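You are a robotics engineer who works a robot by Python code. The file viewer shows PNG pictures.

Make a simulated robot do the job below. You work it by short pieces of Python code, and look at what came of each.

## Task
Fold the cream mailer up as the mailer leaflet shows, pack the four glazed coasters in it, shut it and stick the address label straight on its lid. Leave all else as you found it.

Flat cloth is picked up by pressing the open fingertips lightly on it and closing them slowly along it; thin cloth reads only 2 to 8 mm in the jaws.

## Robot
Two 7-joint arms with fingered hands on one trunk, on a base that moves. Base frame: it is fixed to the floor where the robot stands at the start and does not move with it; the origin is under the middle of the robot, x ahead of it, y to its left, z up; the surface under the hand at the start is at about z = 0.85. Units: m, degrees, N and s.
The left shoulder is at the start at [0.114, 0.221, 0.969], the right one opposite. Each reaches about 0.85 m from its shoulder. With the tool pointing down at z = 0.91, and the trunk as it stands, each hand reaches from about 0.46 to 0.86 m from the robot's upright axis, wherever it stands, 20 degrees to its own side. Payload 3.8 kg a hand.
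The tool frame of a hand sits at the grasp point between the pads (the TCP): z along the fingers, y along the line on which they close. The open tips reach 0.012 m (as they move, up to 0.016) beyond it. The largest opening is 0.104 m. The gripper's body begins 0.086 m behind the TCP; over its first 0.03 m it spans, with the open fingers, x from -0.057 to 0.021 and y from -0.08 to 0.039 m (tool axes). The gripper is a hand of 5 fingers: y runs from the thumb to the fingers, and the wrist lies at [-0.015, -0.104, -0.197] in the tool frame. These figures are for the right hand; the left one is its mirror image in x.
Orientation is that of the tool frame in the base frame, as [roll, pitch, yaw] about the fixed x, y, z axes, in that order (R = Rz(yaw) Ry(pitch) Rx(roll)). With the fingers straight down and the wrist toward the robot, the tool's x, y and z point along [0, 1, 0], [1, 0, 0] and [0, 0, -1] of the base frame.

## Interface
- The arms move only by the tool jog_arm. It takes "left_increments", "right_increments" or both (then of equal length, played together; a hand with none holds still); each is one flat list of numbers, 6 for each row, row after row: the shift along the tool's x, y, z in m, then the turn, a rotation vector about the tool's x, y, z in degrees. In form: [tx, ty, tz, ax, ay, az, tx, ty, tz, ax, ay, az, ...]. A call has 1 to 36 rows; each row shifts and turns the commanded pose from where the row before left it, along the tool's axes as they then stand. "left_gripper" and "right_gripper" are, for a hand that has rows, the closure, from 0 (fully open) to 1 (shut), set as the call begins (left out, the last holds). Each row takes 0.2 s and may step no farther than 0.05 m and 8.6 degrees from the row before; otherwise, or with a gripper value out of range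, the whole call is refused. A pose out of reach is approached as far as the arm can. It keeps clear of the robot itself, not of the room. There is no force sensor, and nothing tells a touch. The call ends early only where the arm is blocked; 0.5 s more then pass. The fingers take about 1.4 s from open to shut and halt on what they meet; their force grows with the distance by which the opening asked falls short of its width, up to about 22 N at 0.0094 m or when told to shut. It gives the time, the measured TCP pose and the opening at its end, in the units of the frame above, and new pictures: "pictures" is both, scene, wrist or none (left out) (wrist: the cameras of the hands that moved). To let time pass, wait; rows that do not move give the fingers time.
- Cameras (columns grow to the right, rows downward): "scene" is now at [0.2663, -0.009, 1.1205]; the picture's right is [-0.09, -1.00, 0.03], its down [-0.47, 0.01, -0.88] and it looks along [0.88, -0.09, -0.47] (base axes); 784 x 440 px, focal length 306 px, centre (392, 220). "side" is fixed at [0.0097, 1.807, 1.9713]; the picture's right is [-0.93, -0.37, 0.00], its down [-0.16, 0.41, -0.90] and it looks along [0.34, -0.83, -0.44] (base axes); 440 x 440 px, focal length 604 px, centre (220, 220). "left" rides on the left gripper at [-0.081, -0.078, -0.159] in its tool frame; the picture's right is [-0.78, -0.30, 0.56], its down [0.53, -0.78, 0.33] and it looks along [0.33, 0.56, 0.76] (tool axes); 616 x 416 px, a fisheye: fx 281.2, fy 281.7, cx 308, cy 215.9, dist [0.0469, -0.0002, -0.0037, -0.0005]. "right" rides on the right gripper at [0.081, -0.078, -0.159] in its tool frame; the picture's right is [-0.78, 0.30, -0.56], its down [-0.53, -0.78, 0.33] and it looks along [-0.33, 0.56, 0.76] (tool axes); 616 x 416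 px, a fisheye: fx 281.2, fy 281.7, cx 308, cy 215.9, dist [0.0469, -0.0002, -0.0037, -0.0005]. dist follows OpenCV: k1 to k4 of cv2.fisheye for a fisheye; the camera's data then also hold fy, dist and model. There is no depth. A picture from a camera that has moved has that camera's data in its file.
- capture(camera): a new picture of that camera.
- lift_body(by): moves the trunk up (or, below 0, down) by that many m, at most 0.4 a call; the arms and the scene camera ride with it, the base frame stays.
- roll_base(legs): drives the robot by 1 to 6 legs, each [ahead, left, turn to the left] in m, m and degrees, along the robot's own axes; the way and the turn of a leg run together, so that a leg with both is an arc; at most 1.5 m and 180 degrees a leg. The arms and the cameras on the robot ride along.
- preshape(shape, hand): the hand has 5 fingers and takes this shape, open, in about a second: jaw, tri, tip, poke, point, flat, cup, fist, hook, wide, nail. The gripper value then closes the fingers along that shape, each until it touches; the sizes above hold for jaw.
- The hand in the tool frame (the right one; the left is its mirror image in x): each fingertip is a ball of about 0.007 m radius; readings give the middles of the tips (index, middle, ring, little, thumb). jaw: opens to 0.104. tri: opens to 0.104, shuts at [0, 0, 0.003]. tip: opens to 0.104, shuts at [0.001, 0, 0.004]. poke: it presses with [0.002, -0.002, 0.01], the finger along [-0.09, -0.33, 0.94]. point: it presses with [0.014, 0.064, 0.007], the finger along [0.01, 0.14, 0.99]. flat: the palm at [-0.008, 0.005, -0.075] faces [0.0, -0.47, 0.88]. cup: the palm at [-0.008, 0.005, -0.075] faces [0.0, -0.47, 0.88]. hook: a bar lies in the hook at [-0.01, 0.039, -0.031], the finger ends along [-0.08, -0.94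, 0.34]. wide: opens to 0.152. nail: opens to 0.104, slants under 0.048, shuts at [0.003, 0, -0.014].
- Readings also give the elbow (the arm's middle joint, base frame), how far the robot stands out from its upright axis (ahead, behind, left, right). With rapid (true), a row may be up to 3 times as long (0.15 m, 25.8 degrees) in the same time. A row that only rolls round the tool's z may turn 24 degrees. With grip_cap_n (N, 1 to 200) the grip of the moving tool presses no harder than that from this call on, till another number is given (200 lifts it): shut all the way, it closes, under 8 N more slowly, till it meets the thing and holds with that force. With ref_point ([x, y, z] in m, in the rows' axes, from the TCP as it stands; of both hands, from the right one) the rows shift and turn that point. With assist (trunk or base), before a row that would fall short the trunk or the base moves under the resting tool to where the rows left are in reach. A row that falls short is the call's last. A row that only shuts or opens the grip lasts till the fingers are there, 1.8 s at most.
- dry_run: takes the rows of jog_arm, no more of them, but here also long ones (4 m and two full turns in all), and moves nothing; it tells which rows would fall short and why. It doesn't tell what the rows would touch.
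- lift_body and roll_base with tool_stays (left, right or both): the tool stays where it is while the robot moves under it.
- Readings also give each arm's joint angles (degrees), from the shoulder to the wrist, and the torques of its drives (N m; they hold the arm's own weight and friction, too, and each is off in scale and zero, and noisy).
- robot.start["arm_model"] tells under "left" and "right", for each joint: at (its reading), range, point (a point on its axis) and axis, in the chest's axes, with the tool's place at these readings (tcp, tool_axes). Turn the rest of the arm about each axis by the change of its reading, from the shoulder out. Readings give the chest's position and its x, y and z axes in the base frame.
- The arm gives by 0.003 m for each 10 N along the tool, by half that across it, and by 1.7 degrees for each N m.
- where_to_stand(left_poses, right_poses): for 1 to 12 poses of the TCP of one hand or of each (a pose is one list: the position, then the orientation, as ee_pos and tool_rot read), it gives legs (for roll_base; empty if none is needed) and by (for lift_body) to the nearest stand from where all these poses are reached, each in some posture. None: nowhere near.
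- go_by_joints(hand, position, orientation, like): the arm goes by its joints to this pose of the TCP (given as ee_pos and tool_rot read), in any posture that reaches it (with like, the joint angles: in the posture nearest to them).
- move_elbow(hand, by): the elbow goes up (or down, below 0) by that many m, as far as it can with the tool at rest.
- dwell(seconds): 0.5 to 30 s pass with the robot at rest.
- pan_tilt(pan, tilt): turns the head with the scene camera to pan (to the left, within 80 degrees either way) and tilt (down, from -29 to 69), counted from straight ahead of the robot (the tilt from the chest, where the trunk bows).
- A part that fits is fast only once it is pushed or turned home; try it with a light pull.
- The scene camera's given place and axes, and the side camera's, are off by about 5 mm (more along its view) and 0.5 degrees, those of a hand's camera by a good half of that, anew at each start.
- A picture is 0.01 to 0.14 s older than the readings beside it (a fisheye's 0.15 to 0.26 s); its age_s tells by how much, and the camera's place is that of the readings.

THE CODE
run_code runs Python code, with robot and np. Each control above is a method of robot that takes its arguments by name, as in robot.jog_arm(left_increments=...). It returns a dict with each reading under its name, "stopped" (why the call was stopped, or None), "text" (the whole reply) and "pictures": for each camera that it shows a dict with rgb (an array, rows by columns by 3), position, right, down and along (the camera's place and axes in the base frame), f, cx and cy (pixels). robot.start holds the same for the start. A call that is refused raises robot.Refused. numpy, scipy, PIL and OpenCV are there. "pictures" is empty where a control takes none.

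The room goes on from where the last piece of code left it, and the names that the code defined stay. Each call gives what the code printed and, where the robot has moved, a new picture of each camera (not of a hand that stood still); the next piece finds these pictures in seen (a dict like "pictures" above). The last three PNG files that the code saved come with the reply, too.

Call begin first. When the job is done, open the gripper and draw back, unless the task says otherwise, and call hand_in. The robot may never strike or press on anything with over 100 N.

Request:
begin()

```text
The code runs in /workdir/runs/start0.
t: 0.0
left_ee_pos: [0.4725, 0.0705, 1.1029]
left_tool_rot: [180.0, 0.0, 89.9]
left_width: 0.1038
left_shape: jaw
left_fingertips: [[-0.0064, 0.0579, 0.0031], [0.0099, 0.0593, 0.0039], [0.028, 0.06, -0.0003], [0.0434, 0.0572, -0.0184], [-0.0005, -0.0592, 0.0022]]
left_joint angles: [139.9, 31.2, -61.2, 101.6, 87.1, -115.2, 67.9]
left_joint torques: [10.46, -0.36, 5.1, -2.42, -0.61, 0.25, -0.01]
left_elbow: [0.3408, 0.3494, 1.1067]
right_ee_pos: [0.4577, -0.3822, 1.0769]
right_tool_rot: [-180.0, 0.0, 89.9]
right_width: 0.1037
right_shape: jaw
right_fingertips: [[0.0058, 0.0583, 0.003], [-0.0119, 0.0587, 0.003], [-0.029, 0.0591, 0.0006], [-0.0424, 0.0571, -0.0188], [0.0005, -0.0593, 0.0016]]
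right_joint angles: [43.6, 112.3, 18.5, 104.9, 111.4, -86.7, 20.8]
right_joint torques: [5.26, 10.99, 5.65, -2.88, -0.17, 0.61, -0.01]
right_elbow: [0.0944, -0.4881, 1.0908]
trunk travel left (down, up): [-0.075, 0.381]
robot x, y, heading: [-0.0031, -0.0007, -0.1]
stands out: [0.548, 0.316, 0.425, 0.561]
chest position: [0.076, -0.0008, 0.9835]
chest axes: [[0.9295, 0.0, -0.3689], [0.0, 1.0, 0.0001], [0.3689, -0.0001, 0.9295]]
head pan, tilt: [-5.3, 6.7]
at 0 s; pictures: scene, right, left, side
```

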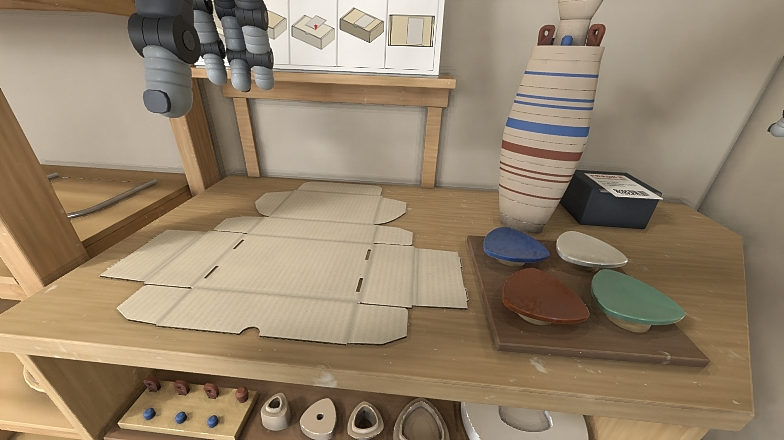

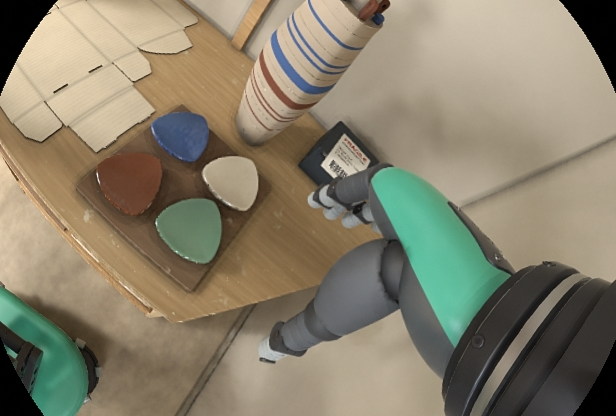

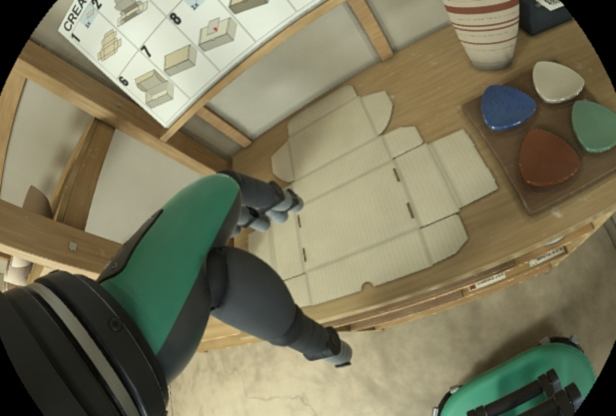

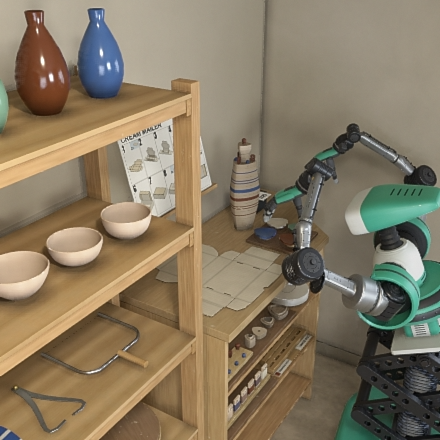

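```python
import json
print(robot.start.keys())
print(robot.start['arm_model'])
from PIL import Image
r=robot.pan_tilt(pan=8,tilt=-22)
print(r['text'])
p=r['pictures']['scene']; print({k:v for k,v in p.items() if k!='rgb'})
Image.fromarray(p['rgb']).resize((1568,880),Image.LANCZOS).save('a.png')
```

```text
dict_keys(['stopped', 'text', 't', 'left_ee_pos', 'left_tool_rot', 'left_width', 'left_shape', 'left_fingertips', 'left_joint angles', 'left_joint torques', 'left_elbow', 'right_ee_pos', 'right_tool_rot', 'right_width', 'right_shape', 'right_fingertips', 'right_joint angles', 'right_joint torques', 'right_elbow', 'trunk travel left (down, up)', 'robot x, y, heading', 'stands out', 'chest position', 'chest axes', 'head pan, tilt', 'pictures', 'arm_model'])
{'left': {'at': [139.9, 31.16, -61.19, 101.64, 87.15, -115.17, 67.94], 'range': [[-66.0, 170.0], [-23.0, 147.0], [-147.0, 147.0], [2.0, 144.0], [-164.0, 164.0], [-115.0, 115.0], [-172.0, 172.0]], 'point': [[0.0396, 0.1521, 0.0002], [0.0396, 0.2212, 0.0001], [0.0879, 0.2665, 0.0575], [0.1983, 0.3501, 0.2108], [0.1942, 0.2726, 0.2873], [0.1527, 0.0855, 0.4015], [0.1996, 0.0855, 0.3728]], 'axis': [[0.0, -1.0, 0.0001], [-0.7651, 0.0001, 0.6439], [-0.5511, -0.5174, -0.6547], [0.8309, -0.4124, -0.3735], [0.1863, 0.8388, -0.5116], [-0.4822, -0.3756, -0.7914], [-0.854, 0.0001, 0.5203]], 'slides': [False, False, False, False, False, False, False], 'tcp': [0.3225, 0.0705, 0.2566], 'tool_axes': [[0.0, 1.0, -0.0001], [0.9295, 0.0, 0.3689], [0.3689, -0.0001, -0.9295]]}, 'right': {'at': [43.62, 112.27, 18.54, 104.91, 111.38, -86.74, 20.81], 'range': [[-66.0, 170.0], [-23.0, 147.0], [-147.0, 147.0], [2.0, 144.0], [-164.0, 164.0], [-115.0, 115.0], [-172.0, 172.0]], 'point': [[0.0396, -0.152, 0.0002], [0.0396, -0.221, 0.0002], [0.0167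, -0.3021, 0.0242], [-0.0225, -0.4877, 0.1059], [0.0298, -0.476, 0.2009], [0.1489, -0.3969, 0.3721], [0.1959, -0.3969, 0.3435]], 'axis': [[0.0, -1.0, 0.0001], [-0.7237, 0.0, -0.6901], [-0.2616, -0.9254, 0.2743], [-0.8356, 0.3594, 0.4155], [0.5341, 0.3546, 0.7675], [0.185, -0.9348, 0.3031], [0.8539, 0.0002, -0.5204]], 'slides': [False, False, False, False, False, False, False], 'tcp': [0.3187, -0.3819, 0.2273], 'tool_axes': [[-0.0001, 1.0, 0.0003], [0.9295, 0.0, 0.3688], [0.3688, 0.0003, -0.9295]]}}
t: 1.3
left_ee_pos: [0.4725, 0.0705, 1.1029]
left_tool_rot: [180.0, 0.0, 89.9]
left_width: 0.1038
left_shape: jaw
left_fingertips: [[-0.0064, 0.0579, 0.0031], [0.0099, 0.0593, 0.0039], [0.028, 0.06, -0.0003], [0.0434, 0.0572, -0.0184], [-0.0005, -0.0592, 0.0022]]
left_joint angles: [139.9, 31.2, -61.2, 101.6, 87.1, -115.2, 67.9]
left_joint torques: [10.64, -0.3, 5.08, -2.6, -0.63, 0.24, -0.03]
left_elbow: [0.3408, 0.3494, 1.1067]
right_ee_pos: [0.4577, -0.3823, 1.0769]
right_tool_rot: [-180.0, 0.0, 89.9]
right_width: 0.1037
right_shape: jaw
right_fingertips: [[0.0058, 0.0583, 0.003], [-0.0119, 0.0587, 0.003], [-0.029, 0.0591, 0.0006], [-0.0424, 0.0571, -0.0188], [0.0005, -0.0593, 0.0016]]
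right_joint angles: [43.6, 112.3, 18.5, 104.9, 111.4, -86.7, 20.8]
right_joint torques: [5.23, 11.13, 5.7, -2.93, -0.18, 0.61, -0.04]
right_elbow: [0.0944, -0.4881, 1.0908]
trunk travel left (down, up): [-0.075, 0.381]
robot x, y, heading: [-0.0031, -0.0007, -0.1]
stands out: [0.548, 0.316, 0.425, 0.561]
chest position: [0.076, -0.0008, 0.9835]
chest axes: [[0.9295, 0.0, -0.3689], [0.0, 1.0, 0.0001], [0.3689, -0.0001, 0.9295]]
head pan, tilt: [8.0, -22.0]
{'position': array([0.2652, 0.0107, 1.1686]), 'right': array([ 0.1297, -0.9902, -0.0516]), 'down': array([ 0.0026,  0.0523, -0.9986]), 'along': array([0.9915, 0.1294, 0.0094]), 'f': 306.3, 'cx': 392.0, 'cy': 220.0, 'age_s': 0.041}
at 1 s; pictures: scene, side, a.png
```

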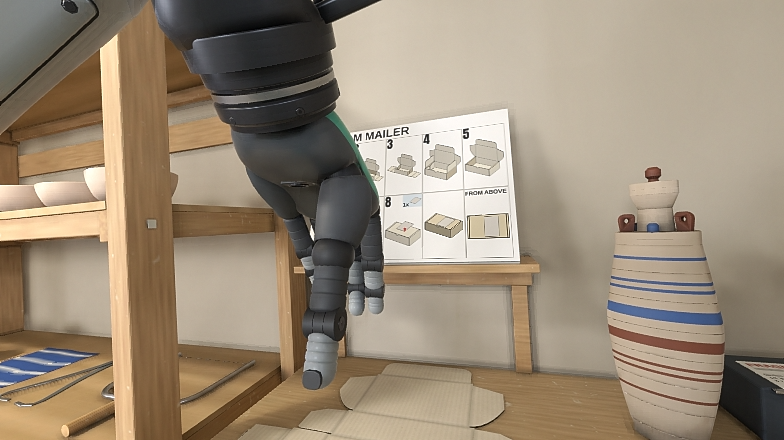

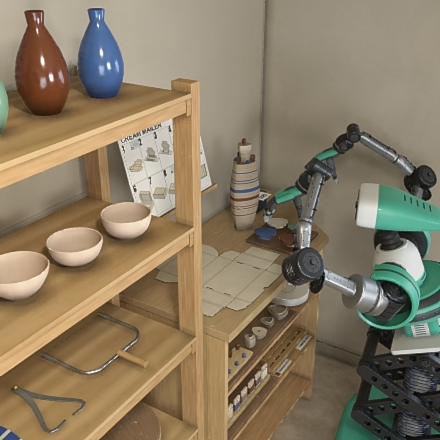

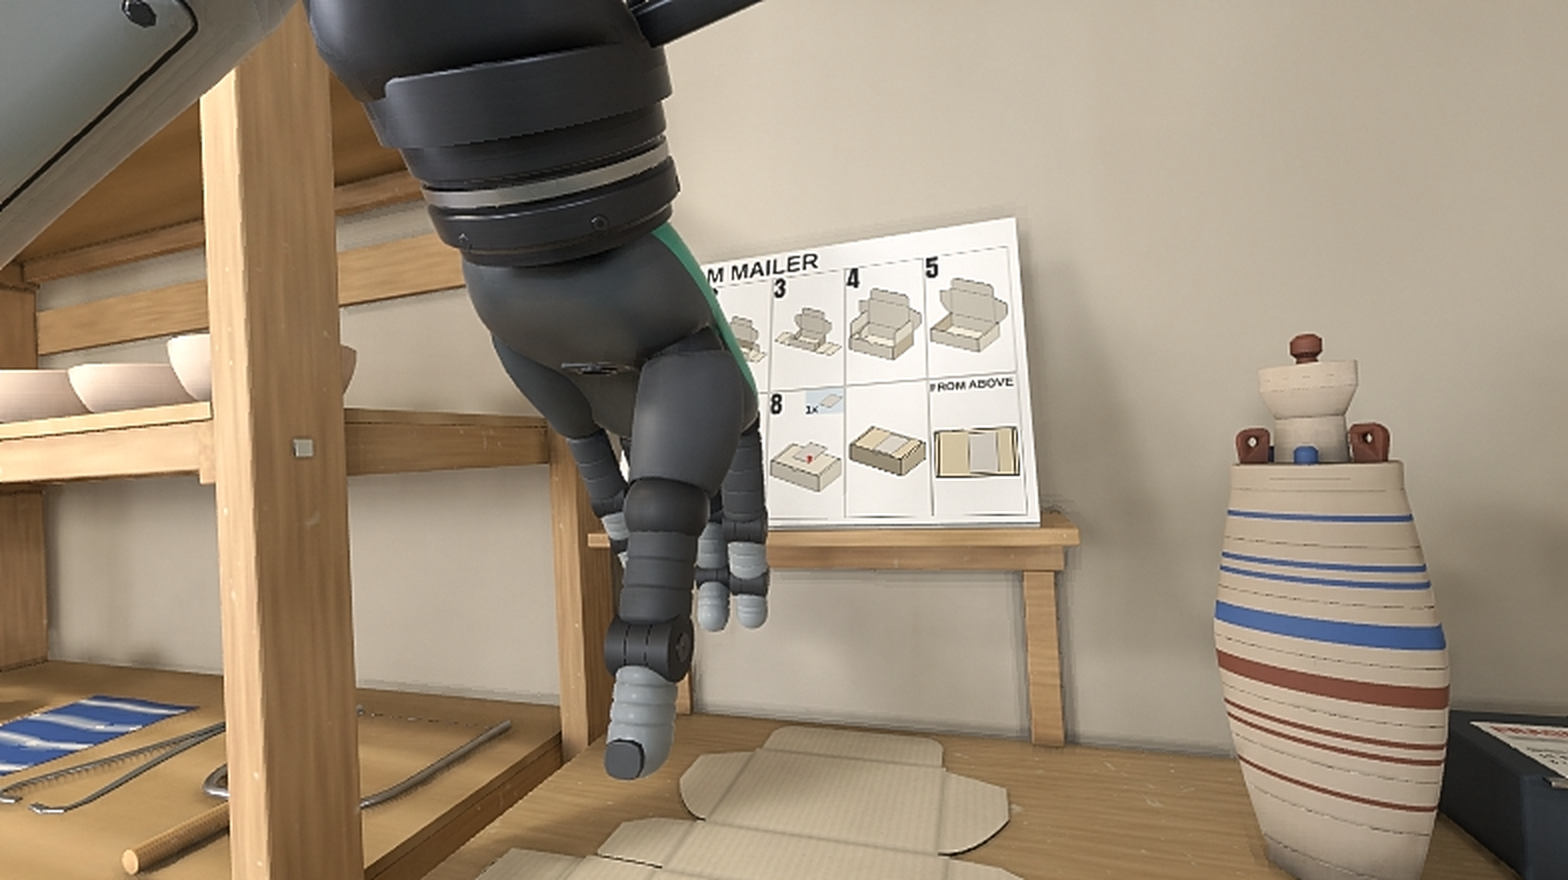

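```python
from scipy.spatial.transform import Rotation as Rot
import cv2
S={'last':r}
def RPY(a): return Rot.from_euler('xyz',a,degrees=True).as_matrix()
def toRPY(R): return Rot.from_matrix(R).as_euler('xyz',degrees=True)
def upd(r):
    for k,v in r.items():
        if k not in('pictures','text'): S[k]=v
    S['last']=r
    return r
upd(r)
def pose(h): return np.array(S[h+'_ee_pos'],float), RPY(S[h+'_tool_rot'])
def rowsfor(p0,R0,wps,step=0.03,astep=7.0,n_list=None):
    rows=[];ns=[]
    p,R=p0.copy(),R0.copy()
    for i,(p1,R1) in enumerate(wps):
        p1=np.array(p1,float)
        if R1 is None: R1=R
        rv=Rot.from_matrix(R.T@R1).as_rotvec()
        n=int(max(1,np.ceil(np.linalg.norm(p1-p)/step-1e-9),np.ceil(np.degrees(np.linalg.norm(rv))/astep-1e-9)))
        if n_list is not None: n=n_list[i]
        ns.append(n)
        dp=(p1-p)/n; dR=Rot.from_rotvec(rv/n).as_matrix()
        for k in range(n):
            rows.append(list(R.T@dp)+list(np.degrees(rv/n)))
            R=R@dR; p=p+dp
    return rows,ns
def flat(rows): return [float(x) for r_ in rows for x in r_]
def st(h=None):
    for k in ([h] if h else ['left','right']):
        print(k,'pos',S[k+'_ee_pos'],'rot',S[k+'_tool_rot'],'w',S[k+'_width'],S[k+'_shape'],'q',S[k+'_joint angles'],'elb',S[k+'_elbow'])
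def move(h,wps,step=0.03,astep=7.0,grip=None,pics='none',quiet=False,**kw):
    p0,R0=pose(h)
    rows,_=rowsfor(p0,R0,wps,step,astep)
    for i in range(0,len(rows),36):
        a={h+'_increments':flat(rows[i:i+36])}
        if grip is not None: a[h+'_gripper']=float(grip)
        if pics!='none' and i+36>=len(rows): a['pictures']=pics
        r=upd(robot.jog_arm(**a,**kw))
        if r['stopped']:
            print('STOPPED',h,r['stopped']); break
    if not quiet:
        p,R=pose(h); Rt=[w[1] for w in wps if w[1] is not None]
        ea=np.degrees(np.linalg.norm(Rot.from_matrix(R.T@Rt[-1]).as_rotvec())) if Rt else 0
        print(h,'err mm',np.round((p-np.array(wps[-1][0]))*1000,1),'ang',round(ea,1),'w',S[h+'_width'],'q',S[h+'_joint angles'])
    return r
def save(p,name,box=None,scale=2):
    im=Image.fromarray(p['rgb'] if isinstance(p,dict) else p)
    if box: im=im.crop(box)
    im=im.resize((int(im.width*scale),int(im.height*scale)),Image.LANCZOS); im.save(name); return im
def cap(c):
    r=robot.capture(camera=c); return r['pictures'][c]
def ray(p,u,v):
    if 'dist' in p:
        K=np.array([[p['f'],0,p['cx']],[0,p.get('fy',p['f']),p['cy']],[0,0,1.]])
        x=(u-p['cx'])/p['f']; y=(v-p['cy'])/p.get('fy',p['f']); td=np.hypot(x,y); th=td; k=p['dist']
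        for _ in range(20): th=td/(1+k[0]*th**2+k[1]*th**4+k[2]*th**6+k[3]*th**8)
        s=np.sin(th)/max(td,1e-9)
        d=x*s*np.array(p['right'])+y*s*np.array(p['down'])+np.cos(th)*np.array(p['along'])
    else:
        d=(u-p['cx'])/p['f']*np.array(p['right'])+(v-p['cy'])/p['f']*np.array(p['down'])+np.array(p['along'])
    return np.array(p['position']),d/np.linalg.norm(d)
def onz(p,u,v,z):
    o,d=ray(p,u,v); return o+d*(z-o[2])/d[2]
def proj(p,X):
    X=np.asarray(X,float)-np.array(p['position'])
    x=X@np.array(p['right']);y=X@np.array(p['down']);z=X@np.array(p['along'])
    if 'dist' in p:
        rr=np.hypot(x,y);th=np.arctan2(rr,z);k=p['dist']
        td=th*(1+k[0]*th**2+k[1]*th**4+k[2]*th**6+k[3]*th**8)/np.maximum(rr,1e-9)
        return np.stack([p['cx']+p['f']*x*td,p['cy']+p.get('fy',p['f'])*y*td],-1)
    return np.stack([p['cx']+p['f']*x/z,p['cy']+p['f']*y/z],-1)
def tri(obs):
    A=np.zeros((3,3));b=np.zeros(3)
    for p,u,v in obs:
        o,d=ray(p,u,v);M=np.eye(3)-np.outer(d,d);A+=M;b+=M@o
    X=np.linalg.solve(A,b)
    return X,[np.round(proj(p,X)-[u,v],1) for p,u,v in obs]
def warp(p,o,ex,ey,W,H,res):
    jj,ii=np.meshgrid(np.arange(W),np.arange(H))
    X=np.array(o)+jj[...,None]*res*np.array(ex)+ii[...,None]*res*np.array(ey)
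    uv=proj(p,X).astype(np.float32)
    return cv2.remap(p['rgb'],uv[...,0],uv[...,1],cv2.INTER_CUBIC)
P0=robot.start['pictures']
print({k:v for k,v in P0['left'].items() if k!='rgb'})
for nm,uv in dict(bl=(120,310),br=(405,338),farL=(298,183),farR=(382,186),left=(100,275),right=(467,307)).items(): print(nm,onz(P0['scene'],*uv,0.85))
p,R=pose('left')
move('left',[(p+[-0.03,0.16,0.0],R)])
pp=cap('scene'); save(pp,'a.png',(270,90,550,280),5)
```

```text
{'position': array([ 0.393 , -0.0114,  1.2619]), 'right': array([-0.297 , -0.7761, -0.5562]), 'down': array([-0.7768,  0.5351, -0.3317]), 'along': array([ 0.5551,  0.3335, -0.7619]), 'f': 281.2, 'cx': 308.0, 'cy': 215.9, 'fy': 281.7, 'dist': array([ 0.0469, -0.0002, -0.0037, -0.0005]), 'model': 'fisheye', 'age_s': 0.209}
bl [0.55465549 0.27341214 0.85      ]
br [ 0.49621034 -0.05221488  0.85      ]
farL [0.95359116 0.14338083 0.85      ]
farR [ 0.93462656 -0.05218622  0.85      ]
left [0.6217492  0.34123155 0.85      ]
right [ 0.53865509 -0.13464367  0.85      ]
left err mm [-0.9  2.8  0.8] ang 0.1 w 0.1038 q [146.4, 61.2, -64.9, 110.9, 97.6, -111.8, 51.0]
at 3 s; pictures: scene, left, side, a.png
```

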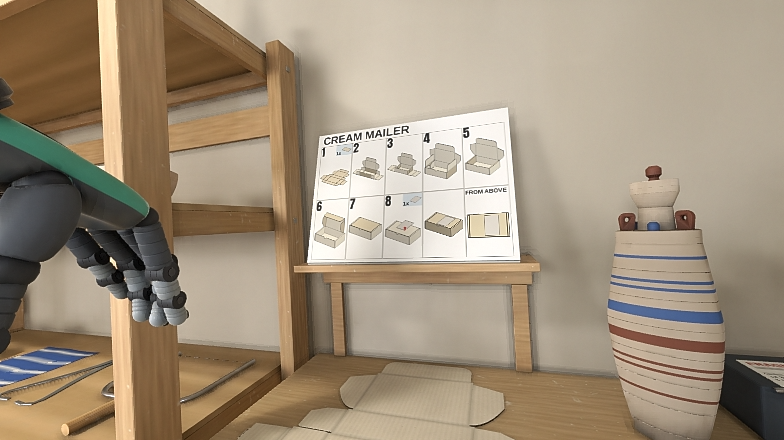

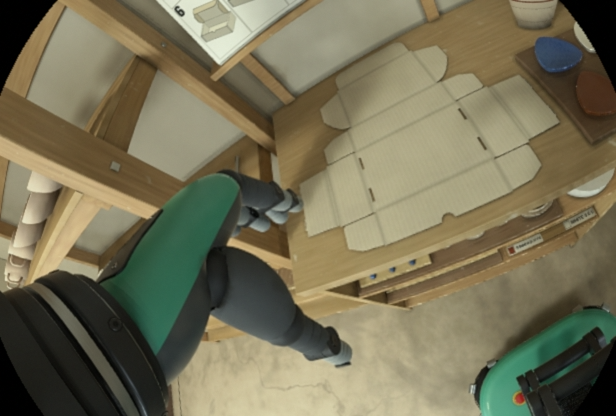

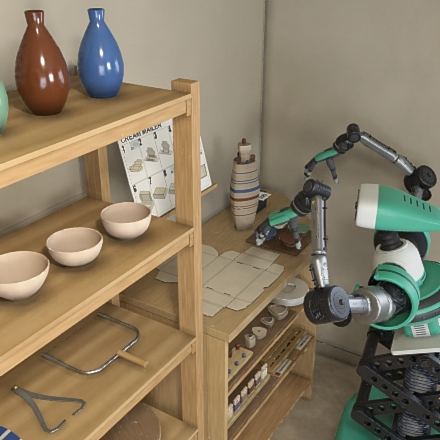

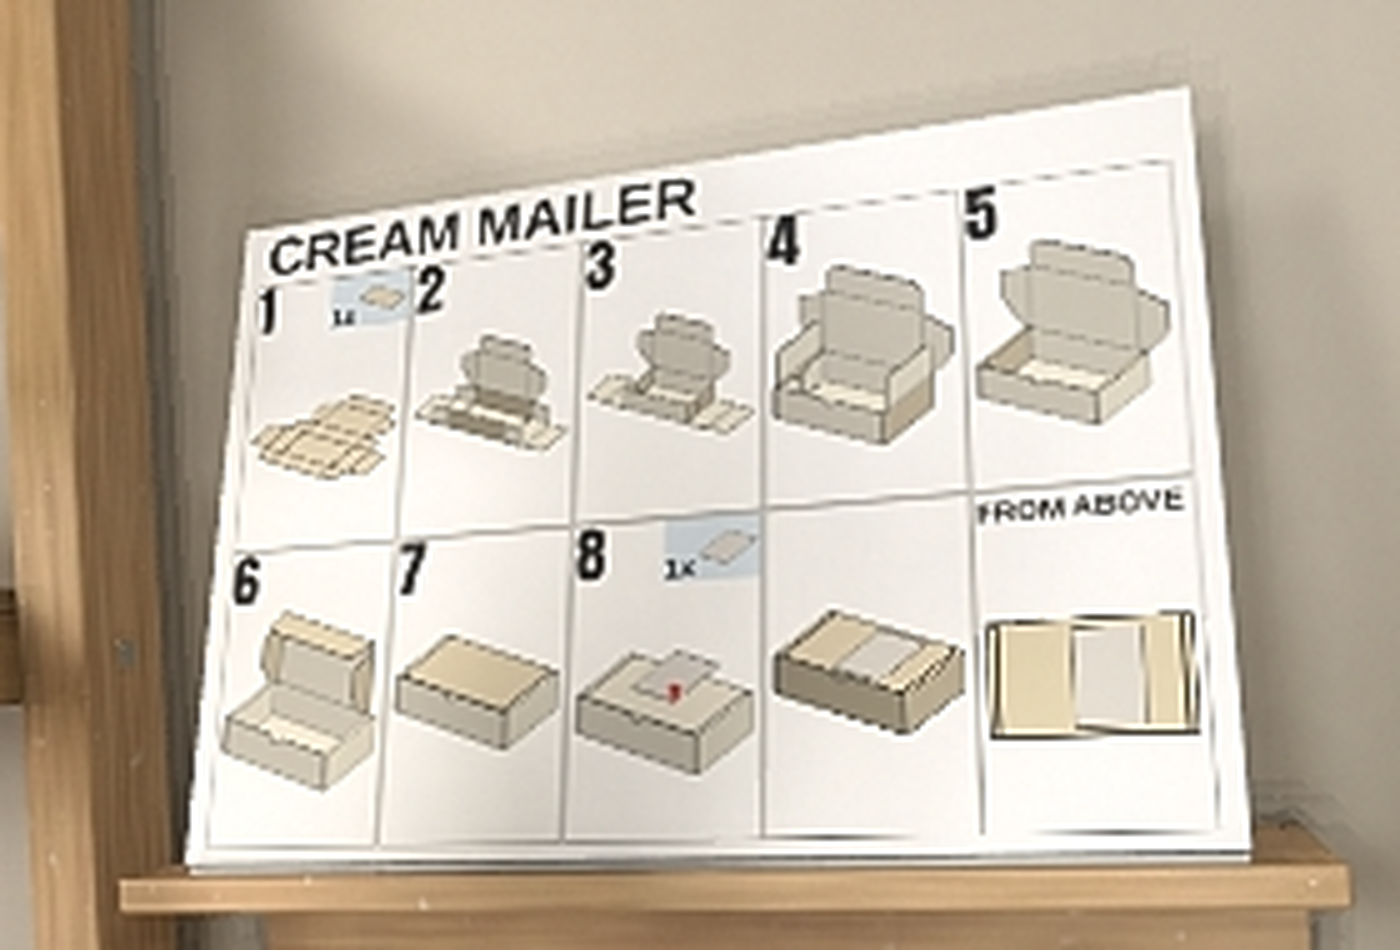

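```python
PL1=pp
PLh1=cap('left')
AM=robot.start['arm_model']
def chest():
    return np.array(S['chest position']),np.array(S['chest axes']).T
def fk(h,q,ch=None,full=False):
    m=AM[h]; c,Rc=ch if ch is not None else chest()
    R=np.eye(3);t=np.zeros(3);pts=[];axs=[]
    for i in range(7):
        a=np.array(m['axis'][i]);a=a/np.linalg.norm(a);p=np.array(m['point'][i])
        pts.append(c+Rc@(R@p+t));axs.append(Rc@R@a)
        Ri=Rot.from_rotvec(a*np.radians(q[i]-m['at'][i])).as_matrix()
        t=R@(p-Ri@p)+t;R=R@Ri
    P=c+Rc@(R@np.array(m['tcp'])+t);RR=Rc@R@np.array(m['tool_axes']).T
    if full: return P,RR,np.array(pts),np.array(axs)
    return P,RR
for h in('left','right'):
    P,RR,pts,axs=fk(h,S[h+'_joint angles'],full=True); print(P,toRPY(RR),pose(h)[0]); print(np.round(pts,3)); print(np.round((pts-P)@RR,3))
r=upd(robot.pan_tilt(pan=0,tilt=20)); PS1=r['pictures']['scene']
print({k:v for k,v in PS1.items() if k!='rgb'})
save(PS1,'a.png',None,2)
```

```text
[0.44222188 0.23121202 1.10361096] [1.79992538e+02 1.36943193e-01 8.99814037e+01] [0.4416 0.2333 1.1037]
[[0.115 0.151 0.968]
 [0.115 0.22  0.968]
 [0.15  0.297 0.992]
 [0.243 0.463 1.072]
 [0.284 0.407 1.156]
 [0.338 0.247 1.301]
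 [0.371 0.247 1.257]]
[[-0.08  -0.327  0.136]
 [-0.011 -0.327  0.136]
 [ 0.066 -0.293  0.111]
 [ 0.232 -0.199  0.031]
 [ 0.176 -0.159 -0.053]
 [ 0.015 -0.104 -0.197]
 [ 0.015 -0.071 -0.153]]
[ 0.45753971 -0.38298974  1.07656019] [-1.79890481e+02 -3.19821201e-02  9.00489272e+01] [ 0.4575 -0.3823  1.0769]
[[ 0.115 -0.153  0.968]
 [ 0.115 -0.222  0.968]
 [ 0.103 -0.303  0.999]
 [ 0.096 -0.489  1.089]
 [ 0.18  -0.477  1.158]
 [ 0.354 -0.398  1.274]
 [ 0.387 -0.398  1.23 ]]
[[ 0.23  -0.342  0.109]
 [ 0.161 -0.342  0.109]
 [ 0.08  -0.355  0.078]
 [-0.105 -0.361 -0.012]
 [-0.094 -0.278 -0.081]
 [-0.015 -0.104 -0.197]
 [-0.015 -0.071 -0.153]]
{'position': array([2.5970e-01, 1.0000e-04, 1.0981e+00]), 'right': array([ 1.4e-03, -1.0e+00, -6.0e-04]), 'down': array([-6.648e-01, -5.000e-04, -7.470e-01]), 'along': array([ 0.747 ,  0.0014, -0.6648]), 'f': 306.3, 'cx': 392.0, 'cy': 220.0, 'age_s': 0.028}
at 4 s; pictures: scene, side, a.png
```

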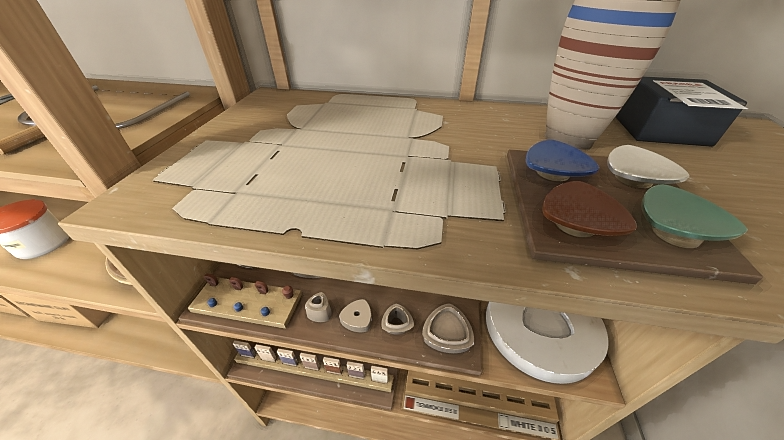

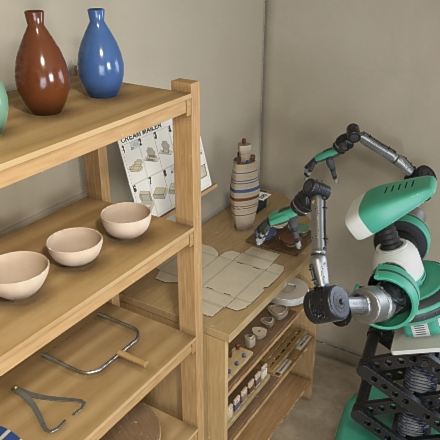

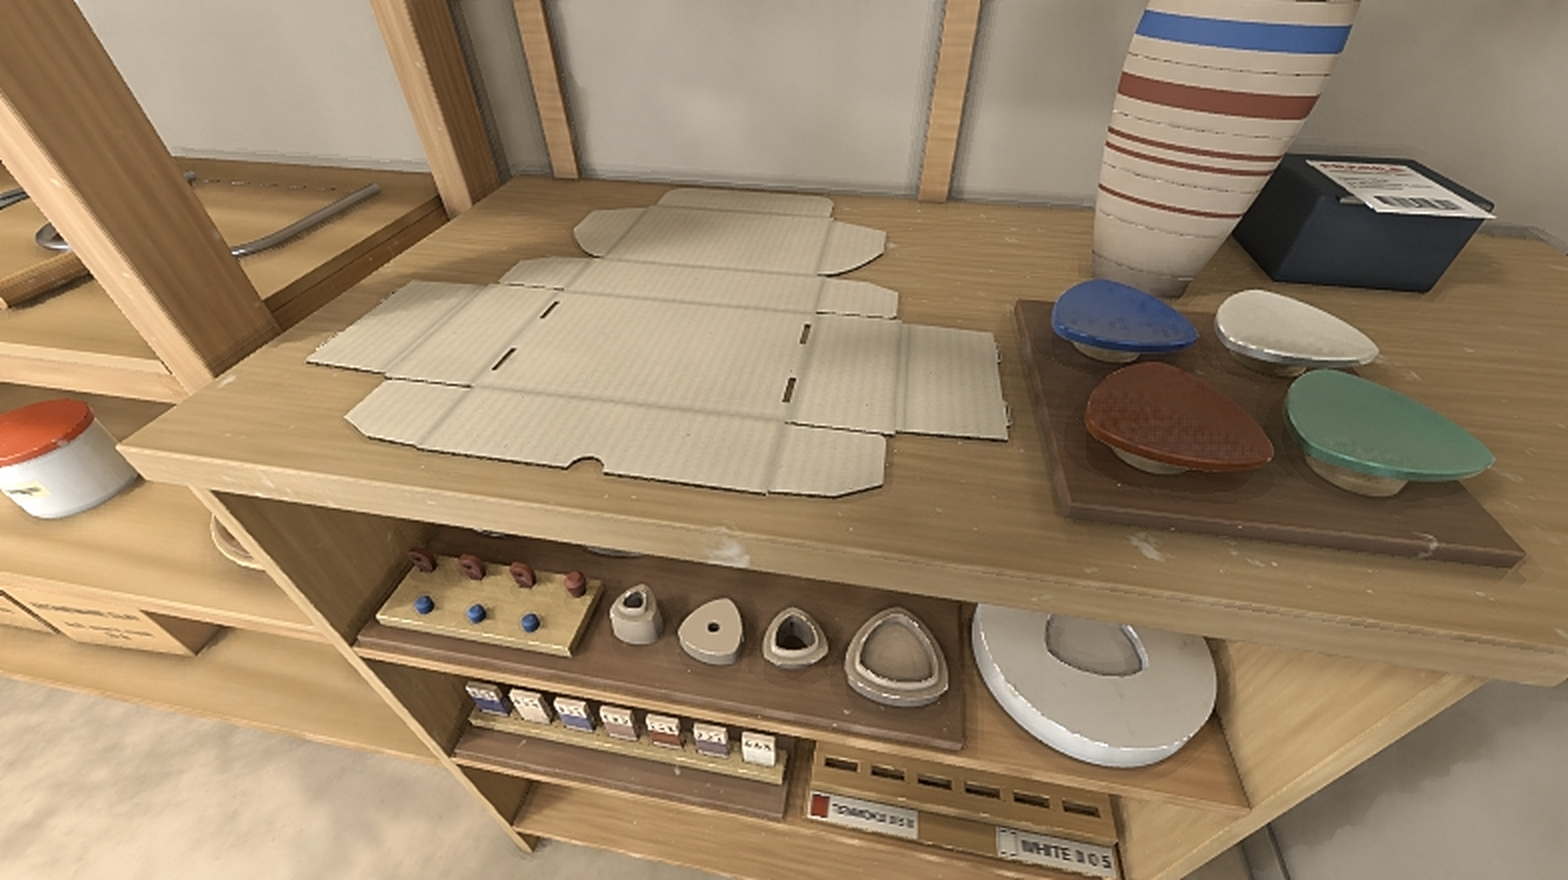

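```python
from PIL import ImageDraw
def top(p,z,x0=0.42,x1=1.05,y0=-0.55,y1=0.45,res=0.0008,grid=0.05):
    W=int((y1-y0)/res);H=int((x1-x0)/res)
    im=Image.fromarray(warp(p,[x1,y1,z],[0,-1,0],[-1,0,0],W,H,res))
    if grid:
        d=ImageDraw.Draw(im)
        for x in np.arange(np.ceil(x0/grid)*grid,x1,grid):
            for y in np.arange(np.ceil(y0/grid)*grid,y1,grid):
                u=(y1-y)/res;v=(x1-x)/res; d.line([u-3,v,u+3,v],fill=(255,0,0));d.line([u,v-3,u,v+3],fill=(255,0,0))
            d.text((2,(x1-x)/res),'%.2f'%x,fill=(0,0,255))
        for y in np.arange(np.ceil(y0/grid)*grid,y1,grid): d.text(((y1-y)/res,2),'%.2f'%y,fill=(0,0,255))
    return im
top(PS1,0.85).save('a.png'); top(P0['left'],0.85).save('b.png'); top(P0['right'],0.85).save('c.png')
```

```text
at 4 s; pictures: a.png, b.png, c.png
```

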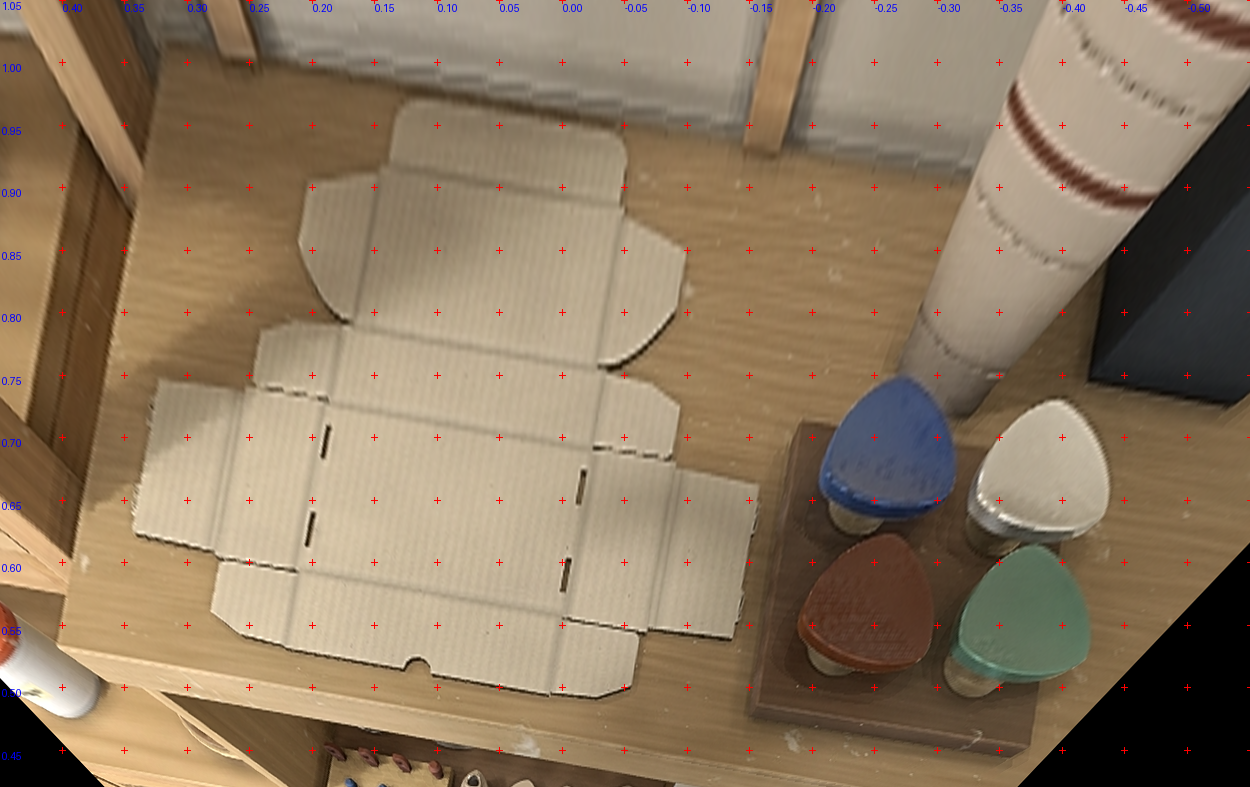

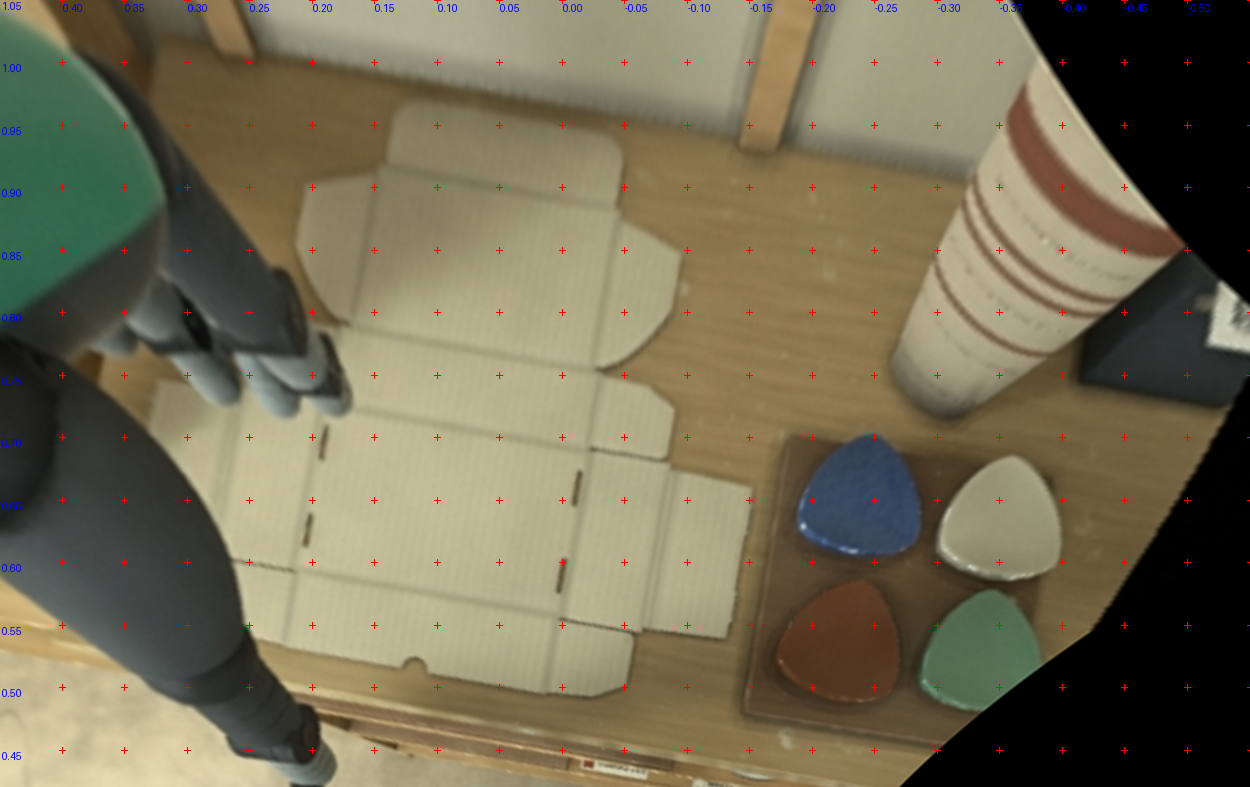

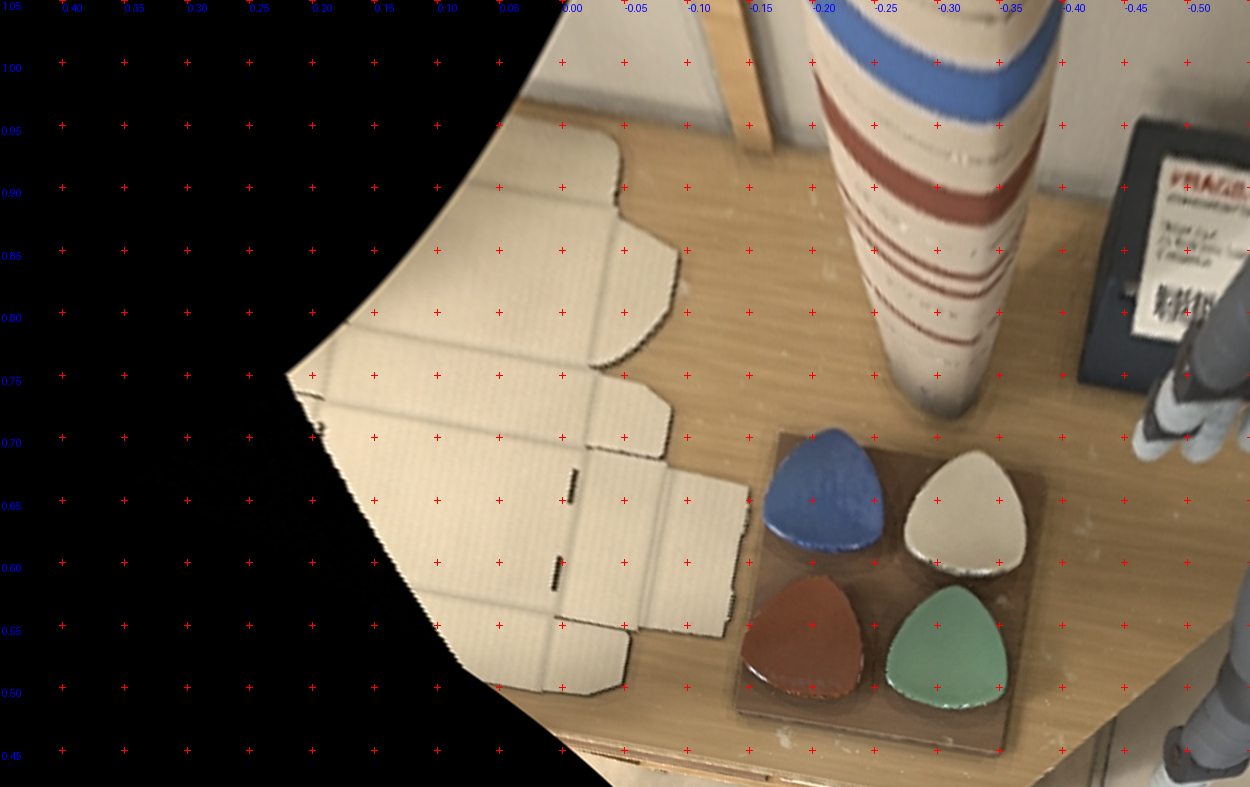

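```python
r=upd(robot.lift_body(by=0.2)); print(r['text'])
r=upd(robot.pan_tilt(pan=5,tilt=35)); PS2=r['pictures']['scene']
print({k:v for k,v in PS2.items() if k!='rgb'})
top(PS2,0.852).save('a.png')
```

```text
t: 7.5
left_ee_pos: [0.4432, 0.2312, 1.3023]
left_tool_rot: [-179.9, 0.1, 90.1]
left_width: 0.1038
left_shape: jaw
left_fingertips: [[-0.0064, 0.0579, 0.0031], [0.0099, 0.0593, 0.0039], [0.028, 0.06, -0.0003], [0.0434, 0.0572, -0.0184], [-0.0005, -0.0592, 0.0022]]
left_joint angles: [103.8, 50.8, -45.2, 104.7, 77.6, -115.2, 44.3]
left_joint torques: [11.16, -1.21, 5.11, -1.18, -0.37, 0.44, -0.06]
left_elbow: [0.2303, 0.4343, 1.2517]
right_ee_pos: [0.4581, -0.3821, 1.2755]
right_tool_rot: [-179.8, 0.0, 90.1]
right_width: 0.1036
right_shape: jaw
right_fingertips: [[0.0058, 0.0583, 0.003], [-0.0119, 0.0587, 0.003], [-0.029, 0.0591, 0.0006], [-0.0424, 0.0571, -0.0188], [0.0005, -0.0593, 0.0016]]
right_joint angles: [6.2, 117.7, 25.4, 97.3, 111.1, -74.7, 18.7]
right_joint torques: [8.67, 11.87, 6.66, -3.35, -0.05, 0.51, -0.06]
right_elbow: [0.0593, -0.4727, 1.3495]
trunk travel left (down, up): [-0.275, 0.181]
robot x, y, heading: [-0.0031, -0.0007, -0.1]
stands out: [0.535, 0.316, 0.514, 0.548]
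chest position: [-0.0034, -0.0004, 1.2045]
chest axes: [[0.9961, 0.0, -0.0883], [0.0, 1.0, 0.0001], [0.0883, -0.0001, 0.9961]]
head pan, tilt: [0.1, 19.9]
{'position': array([0.1288, 0.0077, 1.3423]), 'right': array([ 0.0851, -0.9963, -0.0075]), 'down': array([-0.6414, -0.049 , -0.7656]), 'along': array([ 0.7625,  0.07  , -0.6432]), 'f': 306.3, 'cx': 392.0, 'cy': 220.0, 'age_s': 0.032}
at 9 s; pictures: scene, right, left, side, a.png
```

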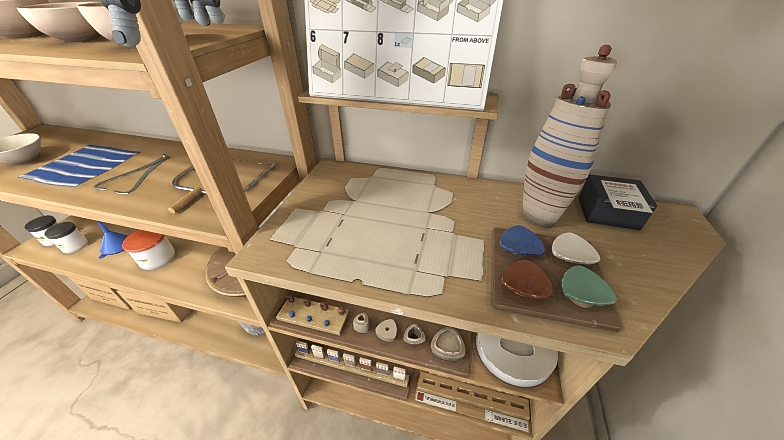

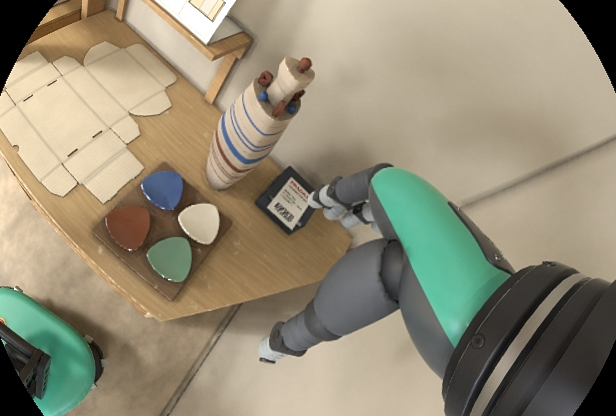

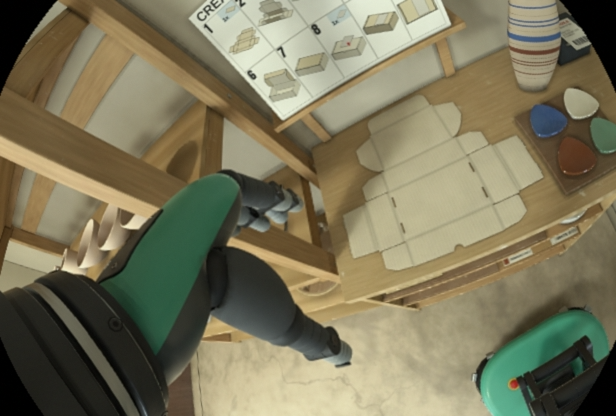

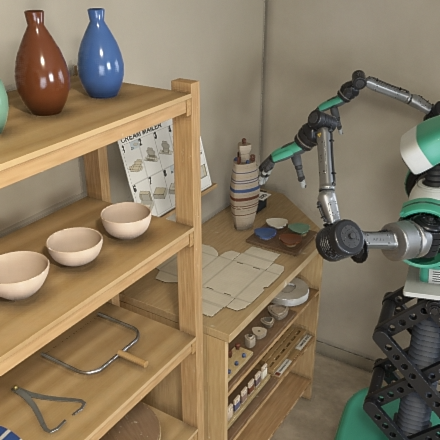

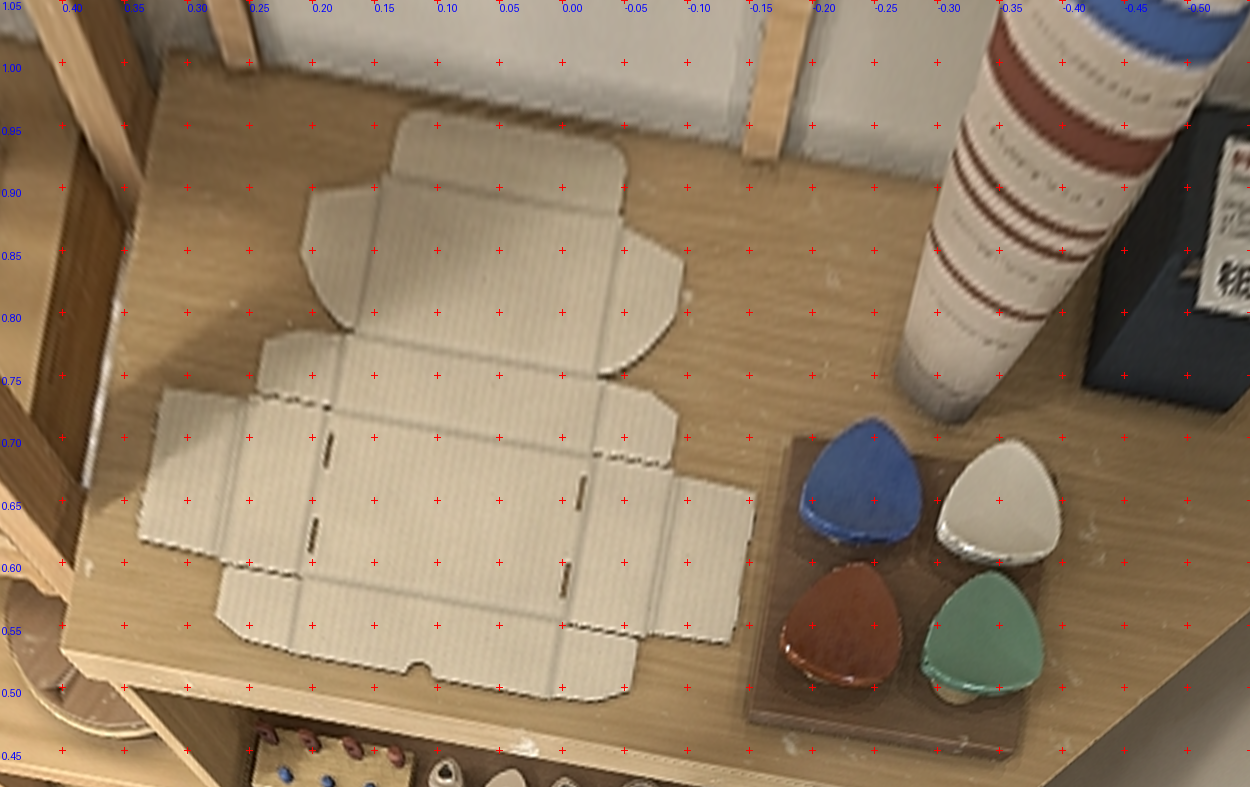

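```python
PR2=seen['right'];PLh2=seen['left']
print('ledgeL',tri([(PL1,295,266),(PS2,297,97)]))
print('ledgeR',tri([(PL1,540,265),(PS2,496,113)]))
print('leaf bottom L',tri([(PL1,308,263),(PS2,310,92)]))
print('leaf bottom R',tri([(PL1,520,261),(PS2,484,107)]))
print('vase top',tri([(PL1,653,168),(PS2,606,46),(PR2,305,60)]))
print('post tag',tri([(PL1,152,224),(PS2,188,82),(PLh1,115,167)]))
print('table FL',tri([(PS1,59,223),(PS2,225,267)]))
print('table FR',onz(PS2,628,358,0.85), onz(PS2,725,243,0.85),onz(PS2,700,205,0.85))
save(PS2,'a.png',(480,150,700,340),6)
save(PS1,'b.png',(500,50,784,290),5)
save(P0['right'],'c.png',(60,80,400,320),4)
```

```text
ledgeL (array([0.90941948, 0.31848892, 1.08142186]), [array([-1. ,  0.4]), array([ 0.8, -0.4])])
ledgeR (array([ 0.82543595, -0.16745811,  1.08148967]), [array([-1.8, -0.6]), array([1.2, 0.6])])
leaf bottom L (array([0.93209068, 0.29384062, 1.08559187]), [array([ 0.6, -0.3]), array([-0.5,  0.2])])
leaf bottom R (array([ 0.8530457 , -0.14323691,  1.08511763]), [array([-1. , -0.3]), array([0.7, 0.3])])
vase top (array([ 0.74775658, -0.30314761,  1.22923097]), [array([-2. , -2.4]), array([-1.2,  1.1]), array([0.7, 2.5])])
post tag (array([0.66496037, 0.41714826, 1.18379326]), [array([-0. , -0.4]), array([-1. ,  0.2]), array([ 0.9, -1.1])])
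table FL (array([0.53155562, 0.40176029, 0.85012866]), [array([-0.4,  0.6]), array([ 0.2, -0.4])])
table FR [ 0.3958213  -0.34878485  0.85      ] [ 0.68917127 -0.69849861  0.85      ] [ 0.83482537 -0.73842172  0.85      ]
at 9 s; pictures: a.png, b.png, c.png
```

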